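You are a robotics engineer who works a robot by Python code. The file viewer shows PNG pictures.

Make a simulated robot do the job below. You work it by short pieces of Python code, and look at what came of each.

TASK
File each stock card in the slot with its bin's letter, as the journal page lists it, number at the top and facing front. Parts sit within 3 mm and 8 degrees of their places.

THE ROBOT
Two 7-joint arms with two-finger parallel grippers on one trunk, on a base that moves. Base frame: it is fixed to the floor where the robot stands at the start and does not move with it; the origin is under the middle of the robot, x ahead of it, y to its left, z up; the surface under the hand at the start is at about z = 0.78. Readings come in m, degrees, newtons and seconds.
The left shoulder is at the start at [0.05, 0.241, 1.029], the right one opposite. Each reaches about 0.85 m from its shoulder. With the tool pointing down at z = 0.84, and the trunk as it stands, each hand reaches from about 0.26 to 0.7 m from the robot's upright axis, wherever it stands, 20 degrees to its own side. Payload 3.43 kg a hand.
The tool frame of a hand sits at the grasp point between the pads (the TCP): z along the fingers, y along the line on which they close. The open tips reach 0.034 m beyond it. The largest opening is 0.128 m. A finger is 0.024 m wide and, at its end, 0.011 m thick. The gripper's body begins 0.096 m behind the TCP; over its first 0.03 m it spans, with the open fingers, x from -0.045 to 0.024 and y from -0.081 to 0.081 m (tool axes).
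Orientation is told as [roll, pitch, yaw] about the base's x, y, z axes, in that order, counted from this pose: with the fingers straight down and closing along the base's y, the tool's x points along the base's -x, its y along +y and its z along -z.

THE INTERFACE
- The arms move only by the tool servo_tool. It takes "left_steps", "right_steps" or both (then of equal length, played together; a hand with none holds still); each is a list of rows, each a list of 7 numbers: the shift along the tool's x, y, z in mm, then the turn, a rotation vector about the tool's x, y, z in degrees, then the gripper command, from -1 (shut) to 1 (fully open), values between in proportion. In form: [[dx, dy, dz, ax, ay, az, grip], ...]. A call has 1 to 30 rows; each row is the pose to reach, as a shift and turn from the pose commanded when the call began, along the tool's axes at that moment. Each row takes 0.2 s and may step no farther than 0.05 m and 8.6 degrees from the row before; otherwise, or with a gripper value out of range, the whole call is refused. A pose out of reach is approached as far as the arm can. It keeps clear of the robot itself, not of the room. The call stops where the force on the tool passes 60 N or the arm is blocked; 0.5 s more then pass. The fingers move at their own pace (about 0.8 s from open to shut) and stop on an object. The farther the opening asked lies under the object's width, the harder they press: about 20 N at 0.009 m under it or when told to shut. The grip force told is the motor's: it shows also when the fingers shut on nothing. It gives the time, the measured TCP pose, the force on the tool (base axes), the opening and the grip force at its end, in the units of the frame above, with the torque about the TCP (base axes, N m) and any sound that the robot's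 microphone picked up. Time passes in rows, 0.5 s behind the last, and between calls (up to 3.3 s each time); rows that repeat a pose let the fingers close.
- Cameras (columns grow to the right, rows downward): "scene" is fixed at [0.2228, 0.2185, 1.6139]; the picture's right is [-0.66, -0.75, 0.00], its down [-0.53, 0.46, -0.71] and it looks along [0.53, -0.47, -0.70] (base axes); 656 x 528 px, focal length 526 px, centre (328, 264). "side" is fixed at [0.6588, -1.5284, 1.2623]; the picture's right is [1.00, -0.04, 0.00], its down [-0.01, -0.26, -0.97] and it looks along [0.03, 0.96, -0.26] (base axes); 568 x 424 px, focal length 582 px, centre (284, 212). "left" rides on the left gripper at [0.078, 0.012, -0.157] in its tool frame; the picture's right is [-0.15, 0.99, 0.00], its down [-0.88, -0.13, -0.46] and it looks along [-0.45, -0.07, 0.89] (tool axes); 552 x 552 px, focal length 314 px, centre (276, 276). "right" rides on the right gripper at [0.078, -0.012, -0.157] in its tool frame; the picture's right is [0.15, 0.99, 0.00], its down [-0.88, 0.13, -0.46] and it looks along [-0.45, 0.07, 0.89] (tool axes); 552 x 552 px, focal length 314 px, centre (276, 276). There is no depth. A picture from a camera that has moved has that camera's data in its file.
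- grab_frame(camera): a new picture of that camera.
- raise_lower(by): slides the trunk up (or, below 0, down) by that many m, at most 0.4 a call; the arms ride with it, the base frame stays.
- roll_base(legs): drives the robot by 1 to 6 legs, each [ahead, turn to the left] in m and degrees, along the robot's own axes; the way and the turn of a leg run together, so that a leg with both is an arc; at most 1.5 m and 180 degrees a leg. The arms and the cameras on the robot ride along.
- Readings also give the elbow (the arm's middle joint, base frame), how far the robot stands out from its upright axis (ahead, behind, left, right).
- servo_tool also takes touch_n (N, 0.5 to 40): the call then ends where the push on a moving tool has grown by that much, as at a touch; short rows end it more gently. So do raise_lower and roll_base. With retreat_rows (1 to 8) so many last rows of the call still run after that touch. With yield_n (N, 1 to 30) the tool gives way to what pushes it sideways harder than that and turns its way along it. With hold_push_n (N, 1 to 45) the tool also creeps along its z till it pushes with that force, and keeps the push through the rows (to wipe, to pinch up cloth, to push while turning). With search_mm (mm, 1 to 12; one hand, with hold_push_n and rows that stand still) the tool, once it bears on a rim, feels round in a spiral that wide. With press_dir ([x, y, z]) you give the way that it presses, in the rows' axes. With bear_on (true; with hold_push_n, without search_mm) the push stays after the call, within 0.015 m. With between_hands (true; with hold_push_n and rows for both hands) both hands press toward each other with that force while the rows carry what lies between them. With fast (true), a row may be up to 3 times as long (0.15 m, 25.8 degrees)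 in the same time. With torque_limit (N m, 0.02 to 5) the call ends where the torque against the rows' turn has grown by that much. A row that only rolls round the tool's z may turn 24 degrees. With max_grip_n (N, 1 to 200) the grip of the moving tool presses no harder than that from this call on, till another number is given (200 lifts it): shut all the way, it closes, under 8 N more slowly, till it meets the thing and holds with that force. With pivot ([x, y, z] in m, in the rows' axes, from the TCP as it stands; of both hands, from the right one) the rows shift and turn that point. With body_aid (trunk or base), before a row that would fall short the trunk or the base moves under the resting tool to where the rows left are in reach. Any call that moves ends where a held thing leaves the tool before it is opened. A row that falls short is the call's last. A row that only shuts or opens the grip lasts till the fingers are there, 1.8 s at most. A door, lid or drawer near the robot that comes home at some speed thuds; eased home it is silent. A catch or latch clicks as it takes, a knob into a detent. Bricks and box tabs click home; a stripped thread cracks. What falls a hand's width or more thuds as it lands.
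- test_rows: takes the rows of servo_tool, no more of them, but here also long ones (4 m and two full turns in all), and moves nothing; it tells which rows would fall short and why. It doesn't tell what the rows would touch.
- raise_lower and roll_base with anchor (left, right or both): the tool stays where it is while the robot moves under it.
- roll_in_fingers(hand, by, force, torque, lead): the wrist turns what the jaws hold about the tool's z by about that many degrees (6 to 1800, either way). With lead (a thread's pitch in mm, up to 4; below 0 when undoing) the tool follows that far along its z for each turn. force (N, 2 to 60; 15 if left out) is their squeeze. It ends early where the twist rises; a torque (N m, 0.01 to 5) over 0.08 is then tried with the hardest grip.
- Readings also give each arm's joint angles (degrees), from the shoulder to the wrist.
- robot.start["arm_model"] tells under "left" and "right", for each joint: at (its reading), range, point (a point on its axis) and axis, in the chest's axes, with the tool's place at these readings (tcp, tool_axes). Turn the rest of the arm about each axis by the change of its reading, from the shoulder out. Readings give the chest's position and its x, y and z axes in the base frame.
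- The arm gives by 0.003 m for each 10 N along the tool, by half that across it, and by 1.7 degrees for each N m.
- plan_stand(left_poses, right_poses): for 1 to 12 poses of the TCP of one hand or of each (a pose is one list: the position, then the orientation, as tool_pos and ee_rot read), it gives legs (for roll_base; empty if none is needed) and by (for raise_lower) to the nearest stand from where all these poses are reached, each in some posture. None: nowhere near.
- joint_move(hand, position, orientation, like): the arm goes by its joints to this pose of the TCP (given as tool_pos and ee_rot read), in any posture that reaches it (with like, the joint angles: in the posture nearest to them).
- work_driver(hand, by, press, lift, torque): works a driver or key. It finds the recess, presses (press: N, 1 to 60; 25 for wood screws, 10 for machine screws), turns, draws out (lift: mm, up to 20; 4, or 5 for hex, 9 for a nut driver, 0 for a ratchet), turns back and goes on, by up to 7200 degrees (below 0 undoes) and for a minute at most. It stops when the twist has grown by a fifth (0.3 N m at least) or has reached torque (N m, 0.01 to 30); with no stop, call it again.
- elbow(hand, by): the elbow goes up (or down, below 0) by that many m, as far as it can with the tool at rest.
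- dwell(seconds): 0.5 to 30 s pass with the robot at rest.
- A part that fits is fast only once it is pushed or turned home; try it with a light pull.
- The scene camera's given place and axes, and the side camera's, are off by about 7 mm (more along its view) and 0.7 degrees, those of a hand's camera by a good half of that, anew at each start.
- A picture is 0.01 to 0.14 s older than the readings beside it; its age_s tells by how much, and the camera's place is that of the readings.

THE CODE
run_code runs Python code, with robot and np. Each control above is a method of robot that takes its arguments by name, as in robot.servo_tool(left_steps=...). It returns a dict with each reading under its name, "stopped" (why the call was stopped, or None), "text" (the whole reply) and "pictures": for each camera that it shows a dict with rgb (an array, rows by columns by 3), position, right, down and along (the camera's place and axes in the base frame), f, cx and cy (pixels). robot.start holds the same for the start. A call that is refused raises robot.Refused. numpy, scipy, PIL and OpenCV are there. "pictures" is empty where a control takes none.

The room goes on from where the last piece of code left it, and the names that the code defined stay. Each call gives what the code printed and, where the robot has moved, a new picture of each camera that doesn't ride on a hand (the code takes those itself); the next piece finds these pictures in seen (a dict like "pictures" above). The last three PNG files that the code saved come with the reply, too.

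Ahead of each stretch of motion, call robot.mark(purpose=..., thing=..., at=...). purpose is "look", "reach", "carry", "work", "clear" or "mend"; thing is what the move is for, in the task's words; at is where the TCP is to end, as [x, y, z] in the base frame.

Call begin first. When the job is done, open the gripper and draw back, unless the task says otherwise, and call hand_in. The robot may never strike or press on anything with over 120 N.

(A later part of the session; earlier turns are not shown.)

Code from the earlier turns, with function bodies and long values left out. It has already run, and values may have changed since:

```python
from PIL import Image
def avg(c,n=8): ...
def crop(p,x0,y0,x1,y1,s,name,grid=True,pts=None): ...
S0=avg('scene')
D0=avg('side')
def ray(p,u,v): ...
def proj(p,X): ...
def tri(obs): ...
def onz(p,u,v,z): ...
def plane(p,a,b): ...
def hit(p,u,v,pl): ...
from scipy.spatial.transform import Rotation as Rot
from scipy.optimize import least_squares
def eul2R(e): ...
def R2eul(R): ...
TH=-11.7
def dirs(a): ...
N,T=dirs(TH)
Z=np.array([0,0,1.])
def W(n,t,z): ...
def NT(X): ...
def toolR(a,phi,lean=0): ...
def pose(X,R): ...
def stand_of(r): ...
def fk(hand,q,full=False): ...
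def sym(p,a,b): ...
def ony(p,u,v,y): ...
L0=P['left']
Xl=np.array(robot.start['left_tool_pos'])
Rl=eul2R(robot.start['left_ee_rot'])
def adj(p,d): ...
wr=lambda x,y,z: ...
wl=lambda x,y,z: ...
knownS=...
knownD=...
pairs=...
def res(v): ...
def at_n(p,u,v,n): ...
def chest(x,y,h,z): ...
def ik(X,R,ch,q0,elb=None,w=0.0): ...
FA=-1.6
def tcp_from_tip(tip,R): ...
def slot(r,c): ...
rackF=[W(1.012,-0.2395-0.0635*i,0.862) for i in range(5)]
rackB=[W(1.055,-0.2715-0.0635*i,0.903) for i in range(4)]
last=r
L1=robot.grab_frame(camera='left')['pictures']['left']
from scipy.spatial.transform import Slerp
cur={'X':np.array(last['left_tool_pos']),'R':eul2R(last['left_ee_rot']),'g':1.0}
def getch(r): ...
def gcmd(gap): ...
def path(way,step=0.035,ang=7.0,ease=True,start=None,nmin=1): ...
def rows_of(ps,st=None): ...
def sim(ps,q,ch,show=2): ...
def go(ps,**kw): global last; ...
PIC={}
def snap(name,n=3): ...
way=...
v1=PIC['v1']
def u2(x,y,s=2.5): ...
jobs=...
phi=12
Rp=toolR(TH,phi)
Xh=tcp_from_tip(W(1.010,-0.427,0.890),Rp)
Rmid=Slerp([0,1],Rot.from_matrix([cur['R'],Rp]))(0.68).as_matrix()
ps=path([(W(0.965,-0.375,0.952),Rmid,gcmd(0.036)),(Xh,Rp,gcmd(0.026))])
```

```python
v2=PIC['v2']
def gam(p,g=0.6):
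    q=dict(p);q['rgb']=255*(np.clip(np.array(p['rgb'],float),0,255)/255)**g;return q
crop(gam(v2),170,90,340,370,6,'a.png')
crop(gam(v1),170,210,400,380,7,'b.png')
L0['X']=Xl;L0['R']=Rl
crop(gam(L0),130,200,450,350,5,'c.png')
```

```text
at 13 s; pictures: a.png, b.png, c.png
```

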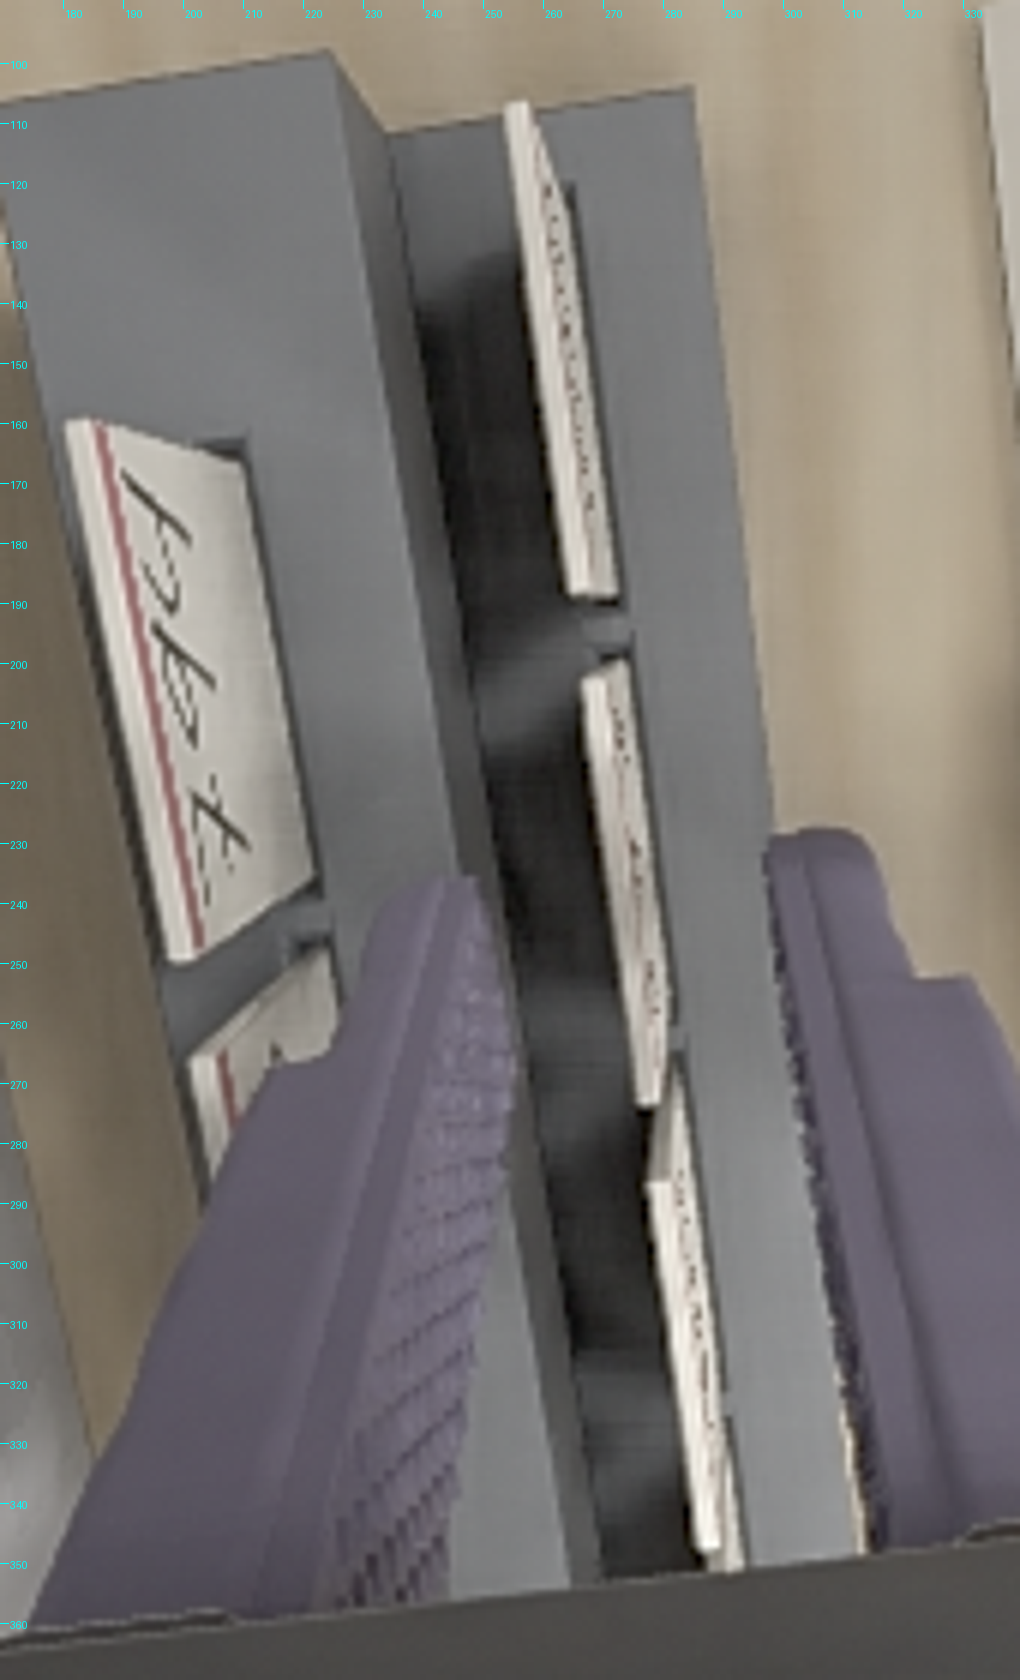

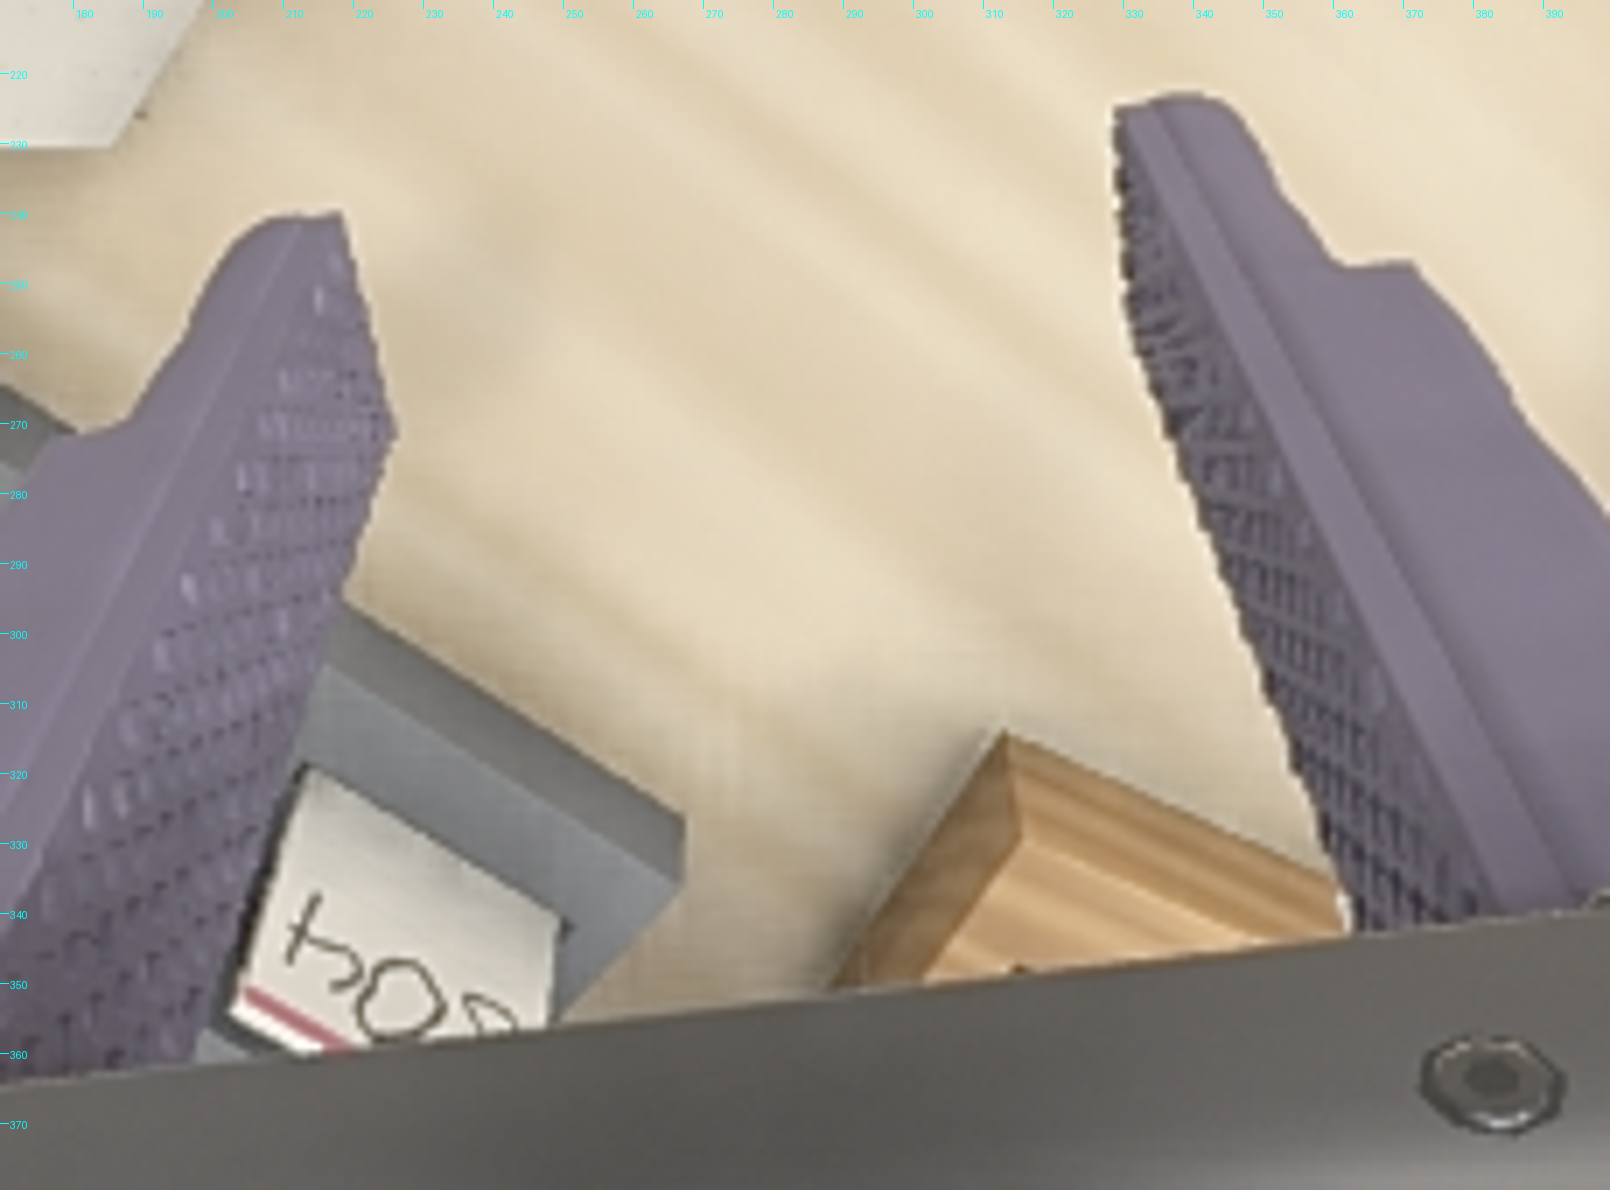

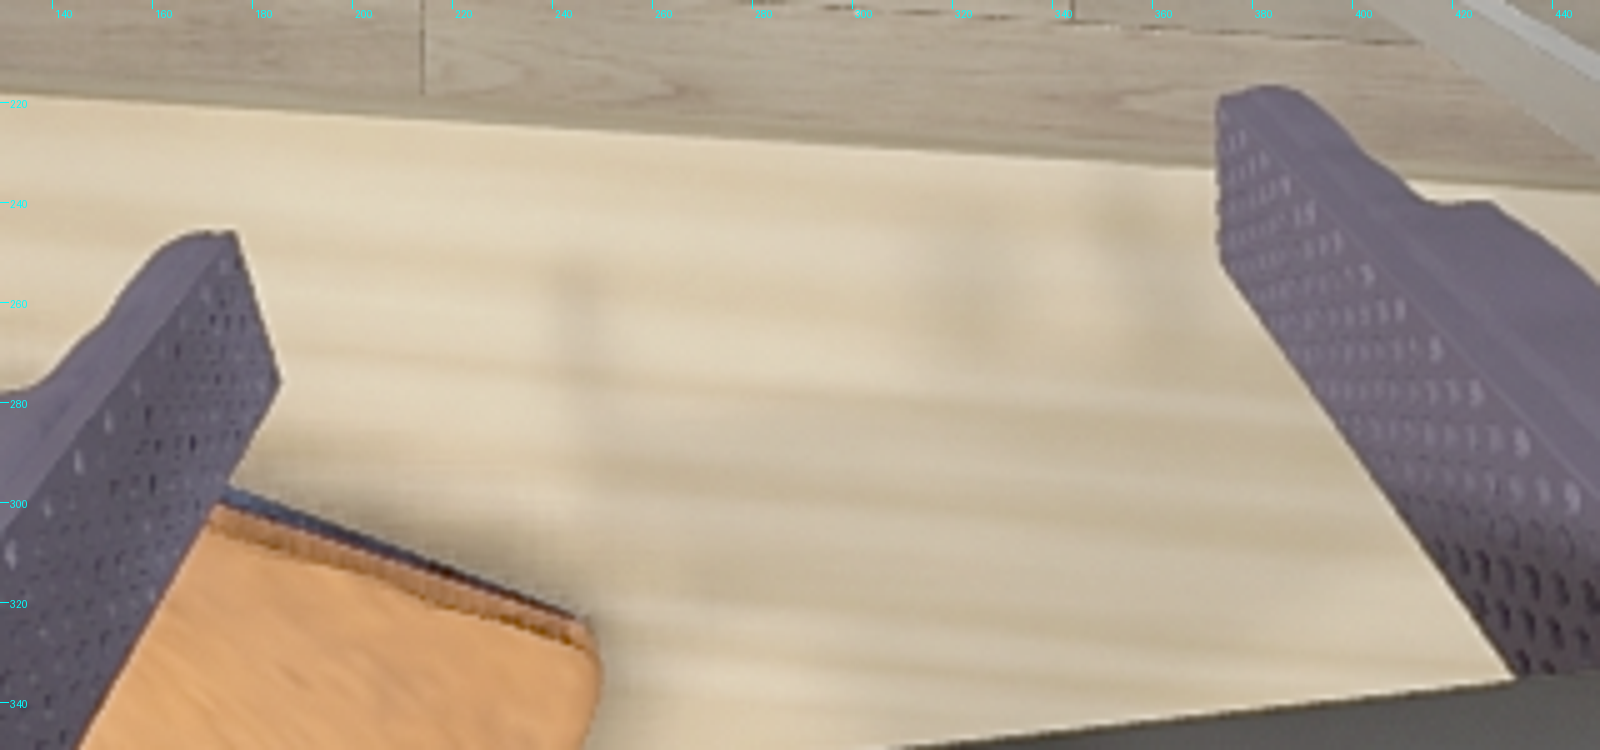

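```python
D3=avg('side',4)
crop(gam(v1,.8),0,220,170,385,9,'a.png')
crop(gam(D3,.7),365,160,470,300,10,'b.png')
crop(gam(v2,.6),20,310,552,420,3,'c.png')
```

```text
side noise 1.0834512057465404
at 13 s; pictures: a.png, b.png, c.png
```

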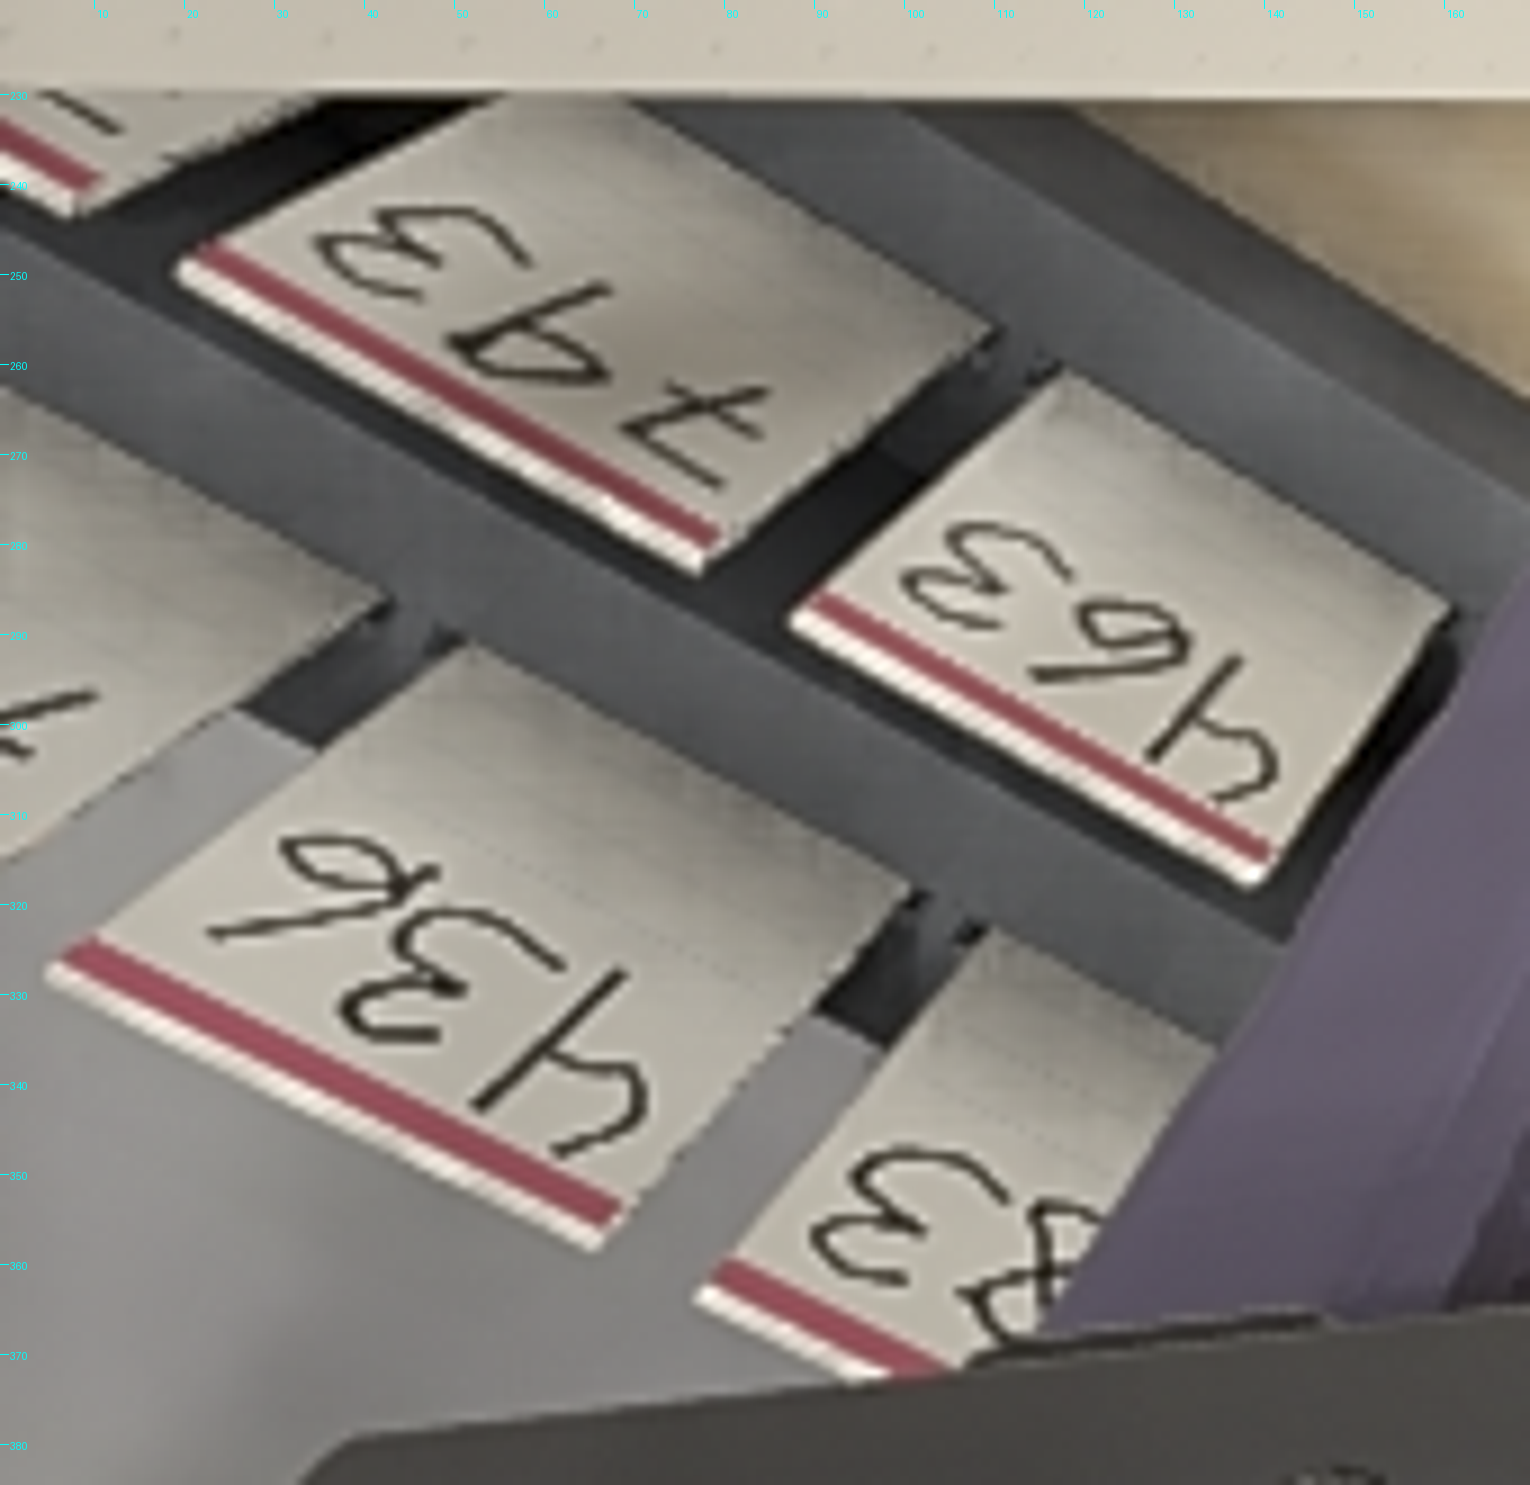

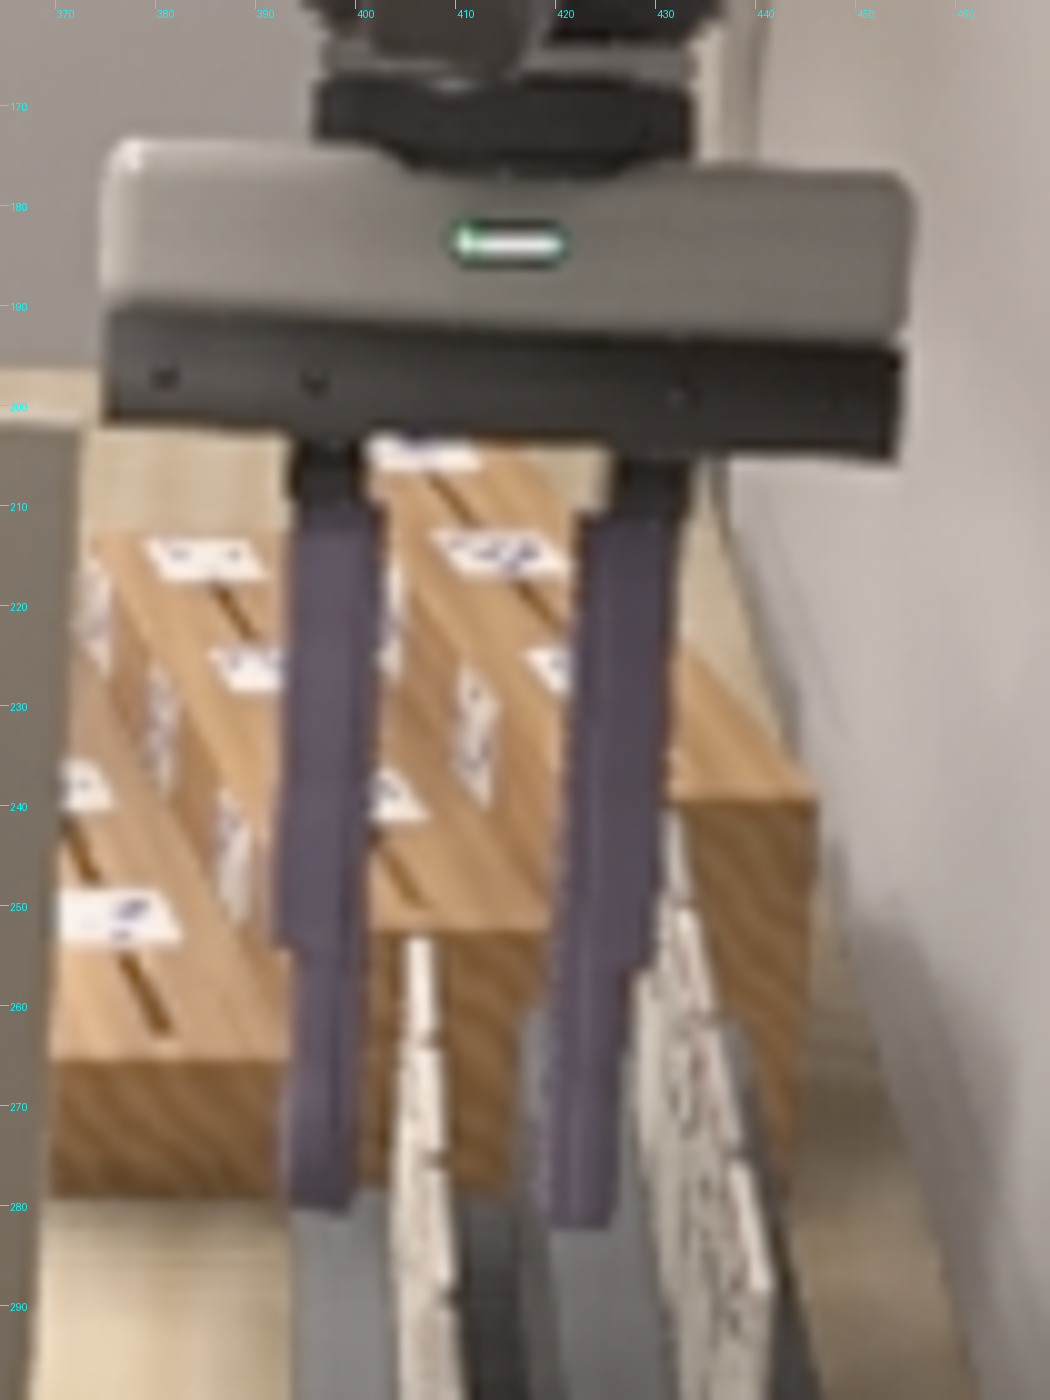

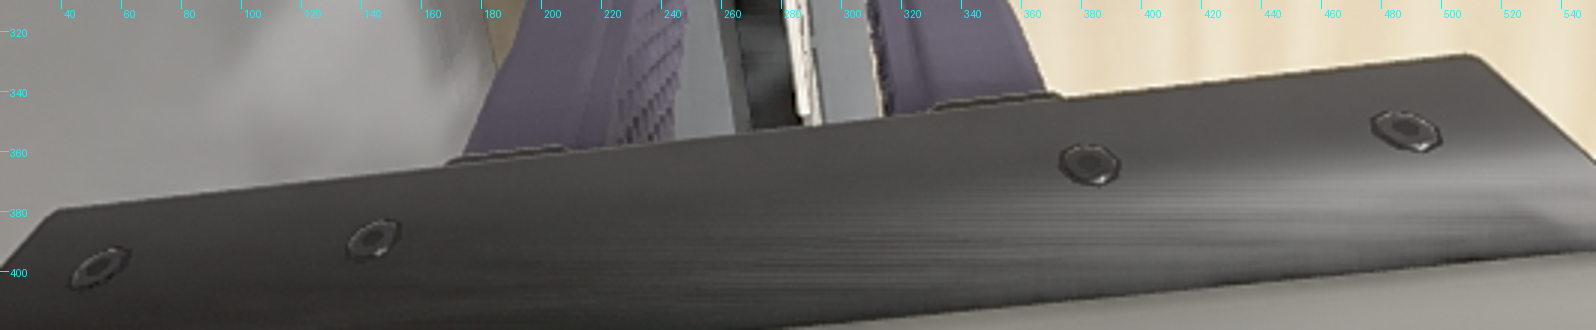

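```python
def Cm(p): return np.stack([p['right'],p['down'],p['along']],1)
L1['X']=np.array([0.3618,-0.6013,1.1573]);L1['R']=eul2R([0,-0.1,-82.8])
for p in (L0,L1,v1,v2): print(p['R'].T@(p['position']-p['X']),(p['R'].T@Cm(p)).T.ravel())
# nominal mount: looks at the TCP, rolled with the tool's z as up
Mp=np.mean([p['R'].T@(p['position']-p['X']) for p in (L0,L1)],0)
MR=Rot.from_matrix([p['R'].T@Cm(p) for p in (L0,L1)]).mean().as_matrix();print(Mp,MR.T)
def toolof(p):
    R=Rot.from_matrix(Cm(p)).as_matrix()@MR.T;return np.array(p['position'])-R@Mp,R
for p in (v1,v2): X,R=toolof(p);print(NT(X),NT(p['X']),NT(np.degrees(Rot.from_matrix(R@p['R'].T).as_rotvec())))
def hcam(X,R,d):
    Rc=R@Rot.from_rotvec(np.radians(d[3:6])).as_matrix()@MR
    return dict(position=X+R@(Mp+d[:3]/1000),right=Rc[:,0],down=Rc[:,1],along=Rc[:,2],f=314.1,cx=275.5,cy=275.5)
def cu(x0,y0,s): return lambda X,Y:(x0+X/s-.5,y0+Y/s-.5)
a=cu(0,220,9);b=cu(170,90,6);c=cu(170,210,7);e=cu(20,310,3);dd=cu(365,160,10)
OBS={k:[('S',v[0]),('D',v[1])] for k,v in pairs.items()}
def add(k,cam,uv): OBS.setdefault(k,[]).append((cam,uv))
add('c5TL','v1',a(78,212));add('793TR','v1',a(180,266));add('793TL','v1',a(706,571));add('463TR','v1',a(793,616));add('463TL','v1',a(1259,884));add('436TR','v1',a(48,968));add('436TL','v1',a(602,1247));add('783TR','v1',a(697,1294))
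add('rffL','v1',c(684,884));add('jbf','v1',c(110,148));add('fbfR','v1',c(1022,836));add('fbfRb','v1',c(1005,730));add('804TR','v1',c(233,1008))
add('c5TR','v2',b(516,101));add('c5TL','v2',b(578,600));add('793TR','v2',b(593,677));add('793TL','v2',b(648,1108));add('463TR','v2',b(657,1181));add('463TL','v2',b(710,1552));add('794TR','v2',b(78,419));add('794TL','v2',b(180,963));add('436TR','v2',b(201,1056))
add('rbbR','v2',(166.7,106.7));add('jbf','v2',(353.9,292.7));add('rffR','v2',b(693,87));add('rffR','D',(394.3,357.5));add('rbfR','v2',b(331,50));add('rbfR','D',(425.8,335.8));add('jff','v2',(333.1,90.3));add('jff','D',(365.5,370))
sa=cu(290,140,10)
for k,xy in {'c5TL':(1177,375),'793TR':(1148,392),'793TL':(962,453),'463TR':(934,467),'463TL':(742,533),'436TR':(953,200),'436TL':(768,262),'783TR':(735,268),'794TL':(988,187),'804TR':(488,628)}.items(): add(k,'S',sa(*xy))
add('fbfR','S',(315.5,249.8));add('fbfRb','S',(315.5,261))
add('jbn','L1',(329,61.5));add('jfoot','L1',(300.7,196));add('tc','L1',(257.5,248.5))
FING=[(.1278,-1,1,(176.7,245.9)),(.1278,-1,-1,(185.9,275.9)),(.1278,1,1,(373.1,219.1)),(.1278,1,-1,(373.7,251.9)),
 (.0704,-1,1,c(343,212)),(.0704,-1,-1,c(398,432)),(.0704,1,1,c(1114,106)),(.0704,1,-1,c(1126,325)),
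 (None,-1,1,b(475,877)),(None,-1,-1,b(517,1065)),(None,1,1,b(767,838))]
SYM=[(e(100,267),e(1406,128)),(e(374,238),e(1089,162)),(e(55,210),e(1476,54))]
VIEWS={'v1':toolof(v1),'v2':toolof(v2),'L1':toolof(L1)}
Xv2,Rv2=VIEWS['v2']
def BA(verbose=True,x0=None):
    keys=[k for k in OBS if len(OBS[k])>1]
    def cams(v):
        C={'S':adj(S0,v[:6]),'D':adj(D0,v[6:12])}
        for i,(k,(X,R)) in enumerate(VIEWS.items()):
            w=v[32+6*i:38+6*i]
            C[k]=hcam(X+w[:3]/1000,Rot.from_rotvec(np.radians(w[3:])).as_matrix()@R,v[12:18])
        return C
    def f(v):
        C=cams(v);H=hcam(np.zeros(3),np.eye(3),v[12:18])
        g2,hw,zt_,go_=v[18:22]
        r=[v[:3]/6,v[3:6]/.5,v[6:9]/6,v[9:12]/.5,v[12:15]/3,v[15:18]/.35,[(g2-28)/5,(hw-12)/1,(zt_-34)/1,go_/1.5]]
        w=v[32:].reshape(-1,6);r+=[(w[:,:3]/.35).ravel(),(w[:,3:]/.07).ravel()]
        r+=[(proj(C['S'],X)-u)/1.2 for X,u in knownS]+[(proj(C['D'],X)-u)/.8 for X,u in knownD]
        for g,sy,sx,uv in FING:
            g=g2/1000 if g is None else g
            r.append((proj(H,[sx*hw/1000,sy*(g+go_/1000)/2,zt_/1000])-uv)/.5)
        for i,(ua,ub) in enumerate(SYM):
            x,y,z=v[22+3*i:25+3*i]/1000
            r+=[(proj(H,[x,-y,z])-ua)/.7,(proj(H,[x,y,z])-ub)/.7]
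        r.append([(v[30]+96)/1,(v[28]-22.5)/1.5,v[31]])
        for sy,uv in ((1,dd(352,1215)),(-1,dd(548,1228))):
            r.append((proj(C['D'],Xv2+Rv2@[hw/1000,sy*(g2+go_)/2000,zt_/1000])-uv)/.6)
        Q={}
        for k in keys:
            A=np.zeros((3,3));bb=np.zeros(3);X=None
            for it in range(2):
                A[:]=0;bb[:]=0
                for cam,uv in OBS[k]:
                    o,d=ray(C[cam],*uv);wt=1 if X is None else (C[cam]['f']/np.linalg.norm(X-o))**2
                    M=(np.eye(3)-np.outer(d,d))*wt;A+=M;bb+=M@o
                X=np.linalg.solve(A,bb)
            Q[k]=X
            r+=[(proj(C[cam],X)-uv)/(.6 if cam in'SD' else .5) for cam,uv in OBS[k]]
        r.append(np.array([Q['ftbR'][2]-Q['ftbL'][2],Q['rbbL'][2]-Q['rbbR'][2],Q['806TL'][2]-Q['794TR'][2],Q['jbf'][2]-Q['jbn'][2],Q['804TL'][2]-Q['c5TL'][2]])/.001)
        f.Q=Q;f.C=C
        return np.concatenate(r)
    v=np.zeros(32+6*len(VIEWS));v[18:31]=[28,12,34,0,23,55,-102,23,30,-102,22.5,65,-96]
    if x0 is not None: v[:len(x0)]=x0
    s=least_squares(f,v,loss='soft_l1',f_scale=1.5,max_nfev=25);f(s.x)
    cov=np.linalg.inv(s.jac.T@s.jac)
    if verbose:
        print('rms',np.sqrt(np.mean(s.fun**2)));print('S',s.x[:6],'\nD',s.x[6:12],'\nH',s.x[12:18],np.sqrt(np.diag(cov))[12:18],'\n',s.x[18:31]);print(s.x[32:].reshape(-1,6))
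        for k in f.Q: print(k,NT(f.Q[k]),[(cam,np.round(proj(f.C[cam],f.Q[k])-uv,1).tolist()) for cam,uv in OBS[k]])
    return s.x,f.Q,f.C
xb,Q,C=BA()
```

```text
[ 0.0774  0.0111 -0.1558] [-0.1481  0.989   0.0016 -0.8786 -0.1308 -0.4592 -0.454  -0.0694  0.8883]
[ 0.0766  0.0126 -0.1562] [-0.1467  0.9892 -0.0005 -0.8808 -0.1309 -0.4549 -0.45   -0.0663  0.8906]
[ 0.0763  0.0118 -0.1564] [-0.1489  0.9889 -0.0017 -0.88   -0.1333 -0.456  -0.451  -0.0664  0.8901]
[ 0.0767  0.0104 -0.1562] [-0.1464  0.9893 -0.0007 -0.8803 -0.1307 -0.456  -0.4511 -0.0661  0.89  ]
[ 0.077   0.0119 -0.156 ] [[-0.1474  0.9891  0.0005]
 [-0.8798 -0.1309 -0.4571]
 [-0.452  -0.0679  0.8894]]
[ 0.8505 -0.2892  0.9606] [ 0.8503 -0.2897  0.9603] [ 0.059   0.1378 -0.0864]
[ 1.0099 -0.4192  0.9238] [ 1.0088 -0.4193  0.9237] [-0.0585  0.0948  0.039 ]
rms 0.5034876685841194
S [-1.4888 -0.1444 10.3125 -0.2805 -0.0468 -0.6874] 
D [ 0.0566 -0.4522 -1.0516 -0.3423 -0.3281  0.0871] 
H [ 2.1786  0.4485 -4.9793  0.2141  0.0096 -0.2115] [0.6926 0.4062 0.9494 0.0893 0.1429 0.087 ] 
 [  29.907    11.4758   34.0172    1.87     22.8373   54.2392 -103.574    22.5322   29.8908 -103.294    22.2065   64.9231  -95.1056]
[[ 0.0974 -0.1174  0.1368 -0.0343 -0.0123  0.0112]
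 [-0.1046  0.1138 -0.0383  0.01   -0.0034  0.0009]
 [-0.1703 -0.0156 -0.0532 -0.0058  0.0481  0.0247]]
ftbR [ 1.0993 -0.1333  0.8743] [('S', [0.1, 0.3]), ('D', [0.2, -0.2])]
ftfR [ 1.0467 -0.1426  0.8734] [('S', [0.1, 0.1]), ('D', [0.1, -0.1])]
fmfR [ 0.994  -0.1522  0.8432] [('S', [0.0, 0.1]), ('D', [0.1, -0.0])]
ftbL [1.0439 0.1776 0.8739] [('S', [-0.0, -0.0]), ('D', [-0.0, 0.1])]
ftfL [0.9912 0.1673 0.8747] [('S', [-0.0, -0.1]), ('D', [-0.1, 0.1])]
fmfL [0.9382 0.1572 0.8451] [('S', [-0.2, -0.3]), ('D', [-0.3, 0.3])]
rbbL [ 1.0795 -0.1955  0.8443] [('S', [-0.1, -0.2]), ('D', [-0.2, 0.2])]
rbfL [ 1.0356 -0.1968  0.8438] [('S', [-0.1, -0.1]), ('D', [-0.1, 0.1])]
rffL [ 0.992  -0.1962  0.8027] [('S', [0.2, 0.6]), ('D', [-0.3, 0.0]), ('v1', [-0.2, 0.4])]
rbbR [ 1.0773 -0.5337  0.8443] [('S', [0.5, -0.2]), ('D', [-0.1, 0.1]), ('v2', [-0.1, 0.3])]
806TL [ 1.0574 -0.2417  0.9049] [('S', [0.0, 0.1]), ('D', [0.1, -0.0])]
804TL [ 1.0141 -0.2095  0.8635] [('S', [0.2, 0.3]), ('D', [0.2, -0.2])]
794TR [ 1.0553 -0.4883  0.9052] [('S', [0.4, -0.3]), ('D', [0.0, 0.2]), ('v2', [0.0, 0.1])]
794BR [ 1.0547 -0.4869  0.8428] [('S', [-0.3, -0.4]), ('D', [-0.2, 0.2])]
jtf [ 0.9439 -0.4999  1.0419] [('S', [0.2, 0.3]), ('D', [0.2, -0.1])]
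jbf [ 0.9414 -0.3498  0.7829] [('S', [-0.3, -0.1]), ('D', [0.9, -0.1]), ('v1', [0.0, -0.7]), ('v2', [0.1, 0.2])]
jbn [ 0.5217 -0.3579  0.7816] [('S', [-0.2, -0.3]), ('D', [1.0, -0.2]), ('L1', [-1.2, 0.3])]
jfoot [ 0.5257 -0.5506  0.7805] [('S', [0.4, -0.0]), ('D', [0.4, 0.0]), ('L1', [-0.2, -0.1])]
tc [ 0.4698 -0.6606  0.7772] [('S', [0.3, 0.1]), ('D', [-0.2, 0.0]), ('L1', [0.3, -0.1])]
c5TL [ 1.0122 -0.4653  0.8624] [('v1', [-0.1, 0.5]), ('v2', [0.1, -0.2]), ('S', [-0.1, 0.5])]
793TR [ 1.0119 -0.4559  0.8618] [('v1', [-0.1, 0.0]), ('v2', [0.0, -0.0]), ('S', [-0.2, 0.2])]
793TL [ 1.0128 -0.4011  0.8622] [('v1', [-0.2, -0.1]), ('v2', [-0.0, 0.1]), ('S', [0.1, 0.3])]
463TR [ 1.0128 -0.3914  0.8621] [('v1', [0.0, 0.3]), ('v2', [0.2, -0.2]), ('S', [-0.4, 0.1])]
463TL [ 1.0132 -0.337   0.8622] [('v1', [-0.0, -0.1]), ('v2', [-0.1, 0.1]), ('S', [0.2, 0.1])]
436TR [ 1.0565 -0.4241  0.9038] [('v1', [0.1, 0.0]), ('v2', [0.0, -0.0]), ('S', [-0.1, -0.1])]
436TL [ 1.0563 -0.3694  0.9047] [('v1', [0.1, -0.2]), ('S', [-0.1, -0.3])]
783TR [ 1.0553 -0.3594  0.9059] [('v1', [-0.0, 0.0]), ('S', [0.0, 0.1])]
fbfR [ 0.9402 -0.1616  0.8146] [('v1', [-0.0, 0.1]), ('S', [0.1, 0.2])]
fbfRb [ 0.9405 -0.1606  0.7804] [('v1', [0.0, -0.1]), ('S', [-0.1, -0.1])]
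804TR [ 1.0118 -0.2634  0.8643] [('v1', [0.1, -0.2]), ('S', [-0.2, -0.4])]
794TL [ 1.0566 -0.4343  0.9041] [('v2', [0.0, -0.0]), ('S', [-0.2, -0.1])]
rffR [ 0.9895 -0.5326  0.8024] [('v2', [0.2, -0.0]), ('D', [0.3, 0.0])]
rbfR [ 1.0337 -0.5333  0.8442] [('v2', [-0.1, 0.0]), ('D', [-0.2, 0.0])]
jff [ 0.9454 -0.542   0.7816] [('v2', [-0.3, 0.0]), ('D', [-0.3, -0.1])]
at 13 s; pictures: none, as the robot has not moved
```

```python
RA=-12.15;FA=-1.6
phi=12;Rp=toolR(RA,phi)
tip=W(1.0126,-0.4285,0.838);Xg=tcp_from_tip(tip,Rp)
g12=gcmd(0.012)
X0=cur['X'].copy()
ps=[(Xg+Z*h,Rp,g12) for h in (0.044,0.033,0.020,0.008,0.002,0.0)]+[(Xg,Rp,-1.0)]
robot.mark(purpose='reach',thing='stock card 793',at=list(map(float,Xg)))
go(ps);p=snap('g793');print(NT(toolof(p)[0]),NT(cur['X']))
crop(gam(p),200,150,350,370,6,'a.png')
```

```text
t 14.8 stop None NT [ 1.0107 -0.4213  0.8696] err mm [-1.9  0.1 -1.7] deg [ 0.    0.   -0.05] F [-1.3  0.2 -0.6] gap 0.0017 20.1
   q [92.1, 64.6, -100.6, 41.4, -74.4, 76.3, -44.4] elb [ 0.7968 -0.1645  1.1229] chest [0.2124, -0.1866, 1.1237] {"left joints allow a turn about the tool's z of": [120.0, -220.0]}
[ 1.0124 -0.4223  0.8713] [ 1.0127 -0.4214  0.8713]
at 15 s; pictures: scene, side, l.png, a.png
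```

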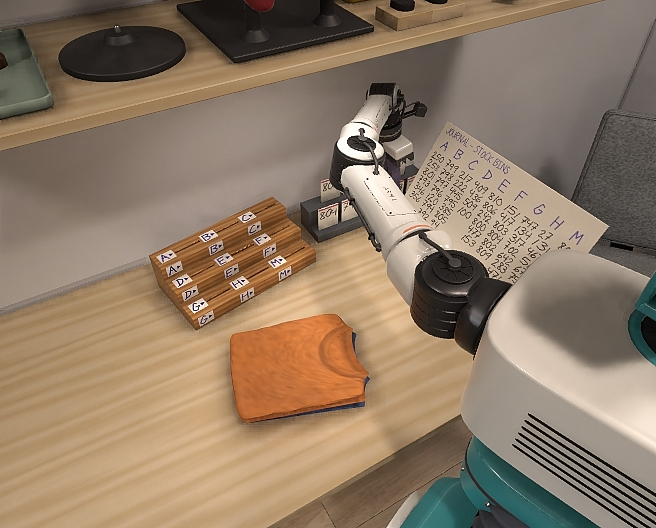

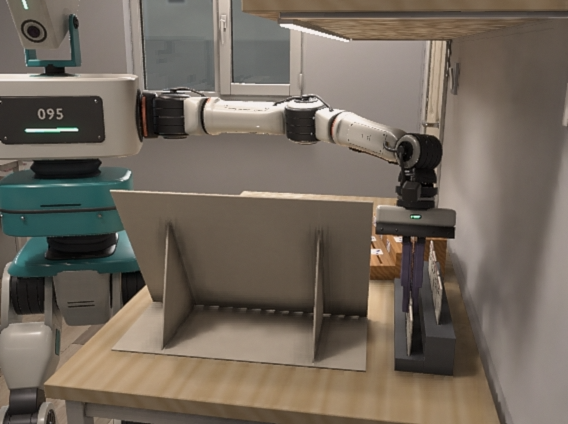

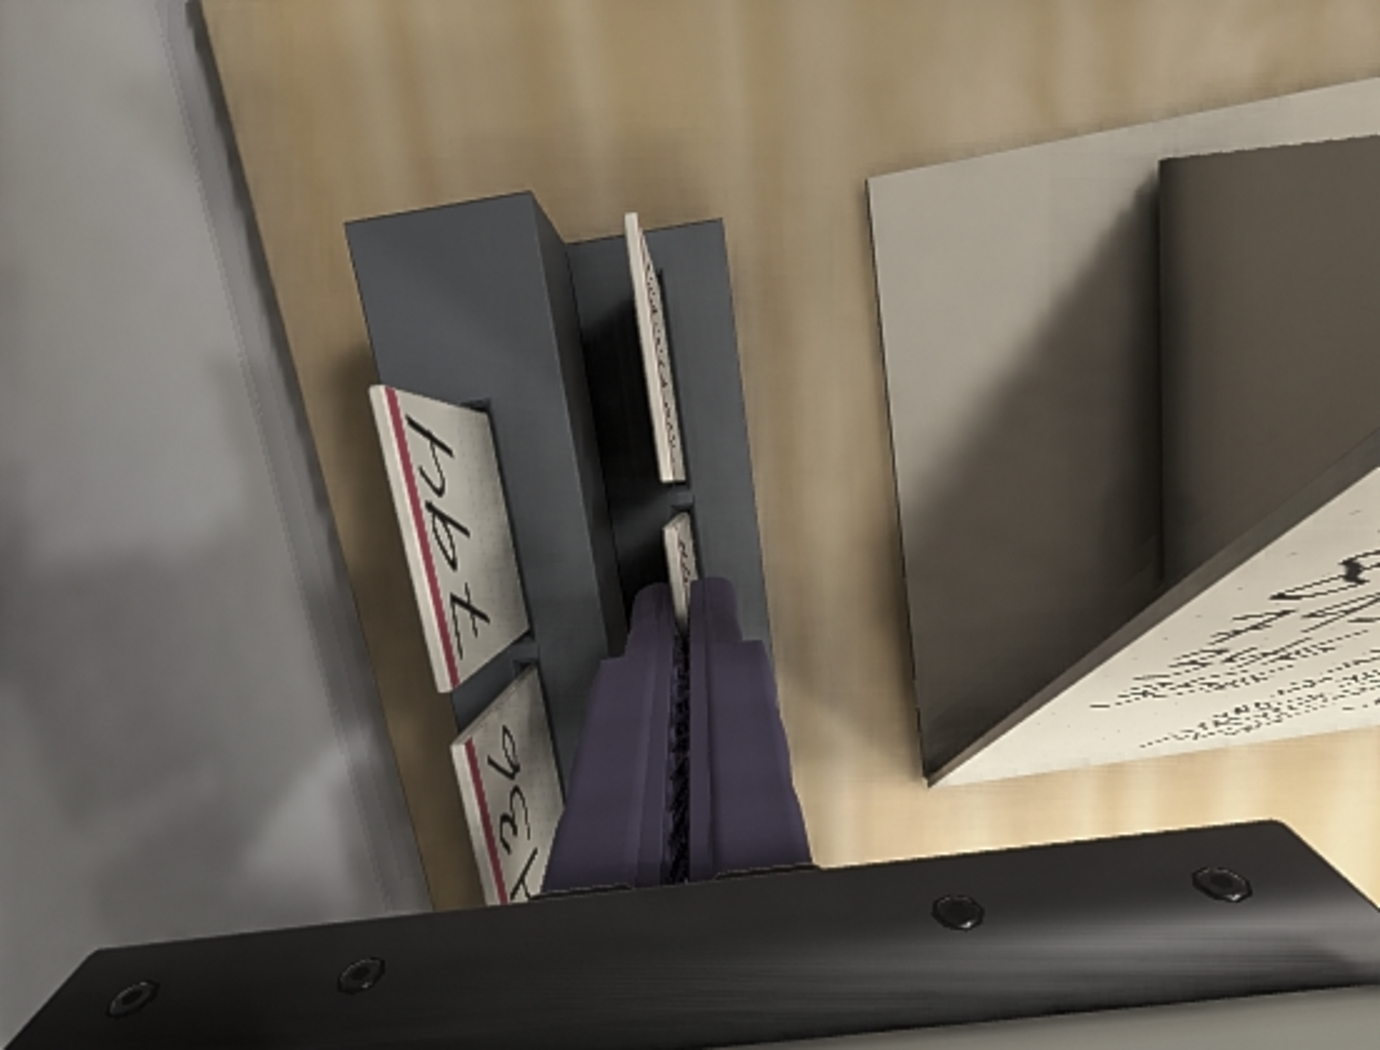

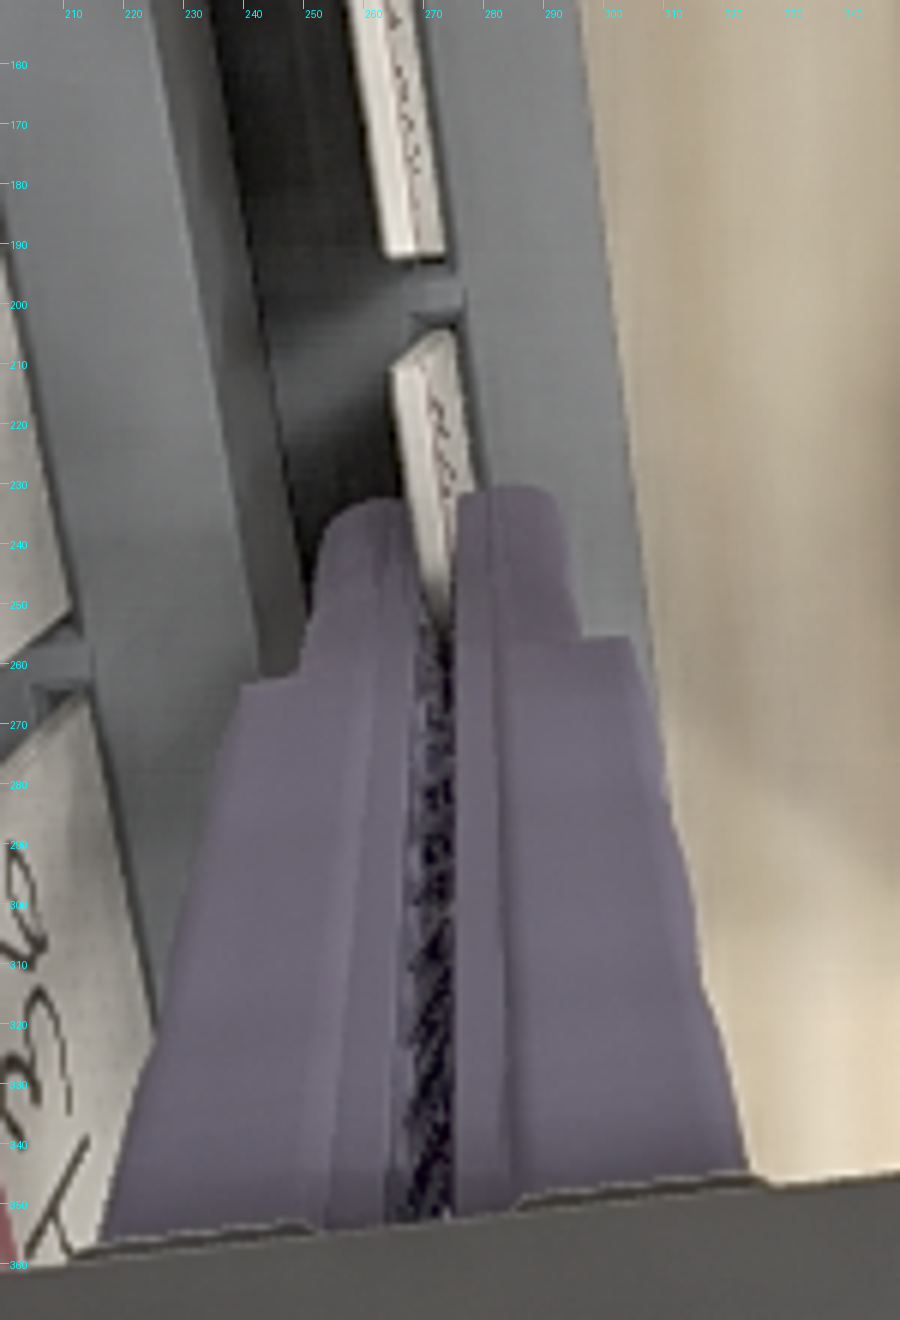

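```python
sb=cu(140,185,8)
SL={'A':((281,543),(479,447)),'B':((613,381),(787,296)),'C':((919,232),(1080,151)),'D':((407,737),(596,639)),'E':((737,568),(911,476)),'F':((1040,406),(1196,323)),'G':((536,932),(720,829)),'H':((862,748),(1031,657)),'M':((1160,585),(1314,498))}
fn,ft=dirs(FA)
def FT(X): X=np.array(X);return np.stack([X@fn,X@ft,X[...,2]],-1)
def FW(n,t,z): return n*fn+t*ft+z*Z
SC={}
for i,(k,(a_,b_)) in enumerate(SL.items()):
    z=0.874-0.03*(i//3)
    A_=onz(C['S'],*sb(*a_),z);B_=onz(C['S'],*sb(*b_),z);SC[k]=(A_+B_)/2
    print(k,FT(A_),FT(B_),FT(SC[k]),np.linalg.norm(A_-B_))
for k in ['ftbR','ftfR','fmfR','fbfR','ftbL','ftfL','fmfL']: print(k,FT(Q[k]))
Rq=toolR(FA,phi)
Xs=tcp_from_tip(SC['A']+Z*(0.018+0.056),Rq)
Xg=cur['X'].copy()
way=[(Xg+Z*0.028,Rp,-1),(Xg+Z*0.085+T*0.012,Rp,-1),(Xg+Z*0.112+T*0.08,Rp,-1),(Xs+Z*0.006-ft*0.16,Rq,-1),(Xs,Rq,-1)]
ps=path(way,step=0.04)
sim(ps,last['left_joint angles'],getch(last),1);print(robot.test_rows(left_steps=rows_of(ps))['text'])
```

```text
A [ 1.0318 -0.0544  0.874 ] [ 1.0313 -0.1132  0.874 ] [ 1.0316 -0.0838  0.874 ] 0.05878391982514868
B [ 1.0313 -0.1549  0.874 ] [ 1.0311 -0.211   0.874 ] [ 1.0312 -0.1829  0.874 ] 0.05616063491249864
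C [ 1.0307 -0.2552  0.874 ] [ 1.0314 -0.3121  0.874 ] [ 1.031  -0.2837  0.874 ] 0.05688592318183525
D [ 0.9775 -0.0544  0.844 ] [ 0.9772 -0.1109  0.844 ] [ 0.9773 -0.0826  0.844 ] 0.056578504971033484
E [ 0.9762 -0.1545  0.844 ] [ 0.9764 -0.2114  0.844 ] [ 0.9763 -0.183   0.844 ] 0.05695809033195927
F [ 0.9772 -0.2559  0.844 ] [ 0.9776 -0.3114  0.844 ] [ 0.9774 -0.2836  0.844 ] 0.05550034416772799
G [ 0.9236 -0.0549  0.814 ] [ 0.9238 -0.1107  0.814 ] [ 0.9237 -0.0828  0.814 ] 0.05584647828989811
H [ 0.9243 -0.156   0.814 ] [ 0.9233 -0.211   0.814 ] [ 0.9238 -0.1835  0.814 ] 0.055015872155331914
M [ 0.9233 -0.2553  0.814 ] [ 0.9236 -0.3106  0.814 ] [ 0.9235 -0.2829  0.814 ] 0.055261055669880585
ftbR [ 1.0589 -0.324   0.8743]
ftfR [ 1.0055 -0.324   0.8734]
fmfR [ 0.9519 -0.3242  0.8432]
fbfR [ 0.8973 -0.324   0.8146]
ftbL [ 1.0589 -0.0082  0.8739]
ftfL [ 1.0052 -0.0091  0.8747]
fmfL [ 0.9512 -0.0098  0.8451]
0 [ 1.0127 -0.4214  0.8873] [  94.   64. -101.   41.  -75.   78.  -44.] 0.0 elb [ 0.7956 -0.165   1.1314] wr [ 1.013  -0.3724  1.1181] 0.585
1 [ 1.0127 -0.4197  0.9207] [  99.   64. -100.   41.  -77.   82.  -43.] 0.0 elb [ 0.7954 -0.1632  1.1434] wr [ 1.013  -0.3706  1.1515] 0.585
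2 [ 1.0127 -0.4105  0.9543] [ 104.   65. -100.   42.  -80.   87.  -43.] 0.0 elb [ 0.7957 -0.1558  1.1548] wr [ 1.013  -0.3615  1.1851] 0.584
3 [ 1.0123 -0.3862  0.9724] [ 107.   70. -100.   47.  -82.   90.  -42.] 0.0 elb [ 0.7981 -0.1314  1.1579] wr [ 1.0127 -0.3371  1.2032] 0.576
4 [ 1.0124 -0.3477  0.9828] [111.  76. -99.  53. -85.  93. -42.] 0.0 elb [ 0.7991 -0.0958  1.1535] wr [ 1.0128 -0.2987  1.2136] 0.563
5 [ 1.0152 -0.3139  0.9841] [113.  82. -98.  57. -87.  95. -42.] 0.0 elb [ 0.7974 -0.0686  1.1462] wr [ 1.0147 -0.2648  1.215 ] 0.555
6 [ 1.0212 -0.2796  0.985 ] [114.  86. -97.  59. -89.  97. -43.] 0.0 elb [ 0.7942 -0.047   1.1389] wr [ 1.0197 -0.2306  1.2158] 0.551
7 [ 1.0295 -0.2448  0.9857] [116.  89. -96.  59. -91.  99. -46.] 0.0 elb [ 0.7905 -0.03    1.1323] wr [ 1.0268 -0.1958  1.2166] 0.551
8 [ 1.0386 -0.2097  0.9863] [117.  92. -94.  57. -94. 101. -49.] 0.0 elb [ 0.7868 -0.0168  1.1265] wr [ 1.0349 -0.1607  1.2171] 0.555
9 [ 1.0474 -0.1744  0.9867] [118.  94. -92.  55. -97. 103. -53.] 0.0 elb [ 0.7835 -0.0067  1.1218] wr [ 1.0426 -0.1256  1.2175] 0.561
10 [ 1.0546 -0.1392  0.987 ] [ 119.   96.  -90.   52. -101.  105.  -57.] 0.0 elb [0.7804 0.0016 1.1179] wr [ 1.0487 -0.0905  1.2178] 0.567
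11 [ 1.0589 -0.1043  0.9872] [ 120.   98.  -86.   49. -105.  106.  -61.] 0.0 elb [0.7773 0.0093 1.1142] wr [ 1.0519 -0.0558  1.218 ] 0.572
12 [ 1.0591 -0.07    0.9872] [ 120.  100.  -82.   47. -110.  108.  -65.] 0.0 elb [0.7732 0.0183 1.1101] wr [ 1.051  -0.0216  1.2181] 0.575
13 [ 1.0546 -0.0361  0.9872] [ 120.  102.  -77.   46. -114.  110.  -68.] 0.0 elb [0.7677 0.0293 1.1053] wr [1.046  0.0122 1.218 ] 0.577
14 [ 1.049  -0.002   0.9864] [ 118.  104.  -72.   45. -117.  112.  -73.] 0.0 elb [0.7624 0.0392 1.1028] wr [1.0404 0.0463 1.2173] 0.579
15 [1.0431 0.0324 0.9851] [ 115.  105.  -66.   42. -121.  113.  -78.] 0.0 elb [0.7576 0.0479 1.1034] wr [1.0344 0.0807 1.2159] 0.584
16 [1.0366 0.0672 0.9834] [ 111.  106.  -59.   38. -124.  113.  -84.] 0.0 elb [0.7532 0.0556 1.108 ] wr [1.028  0.1155 1.2142] 0.59
17 [1.0313 0.0942 0.9819] [ 105.  107.  -52.   34. -126.  112.  -89.] 0.0 elb [0.7503 0.0606 1.1152] wr [1.0227 0.1425 1.2127] 0.596
18 [1.0291 0.1054 0.9813] [ 103.  107.  -49.   31. -127.  112.  -91.] 0.0 elb [0.7494 0.0621 1.1195] wr [1.0205 0.1537 1.2121] 0.598
every row is in reach
at 15 s; pictures: scene, side
```

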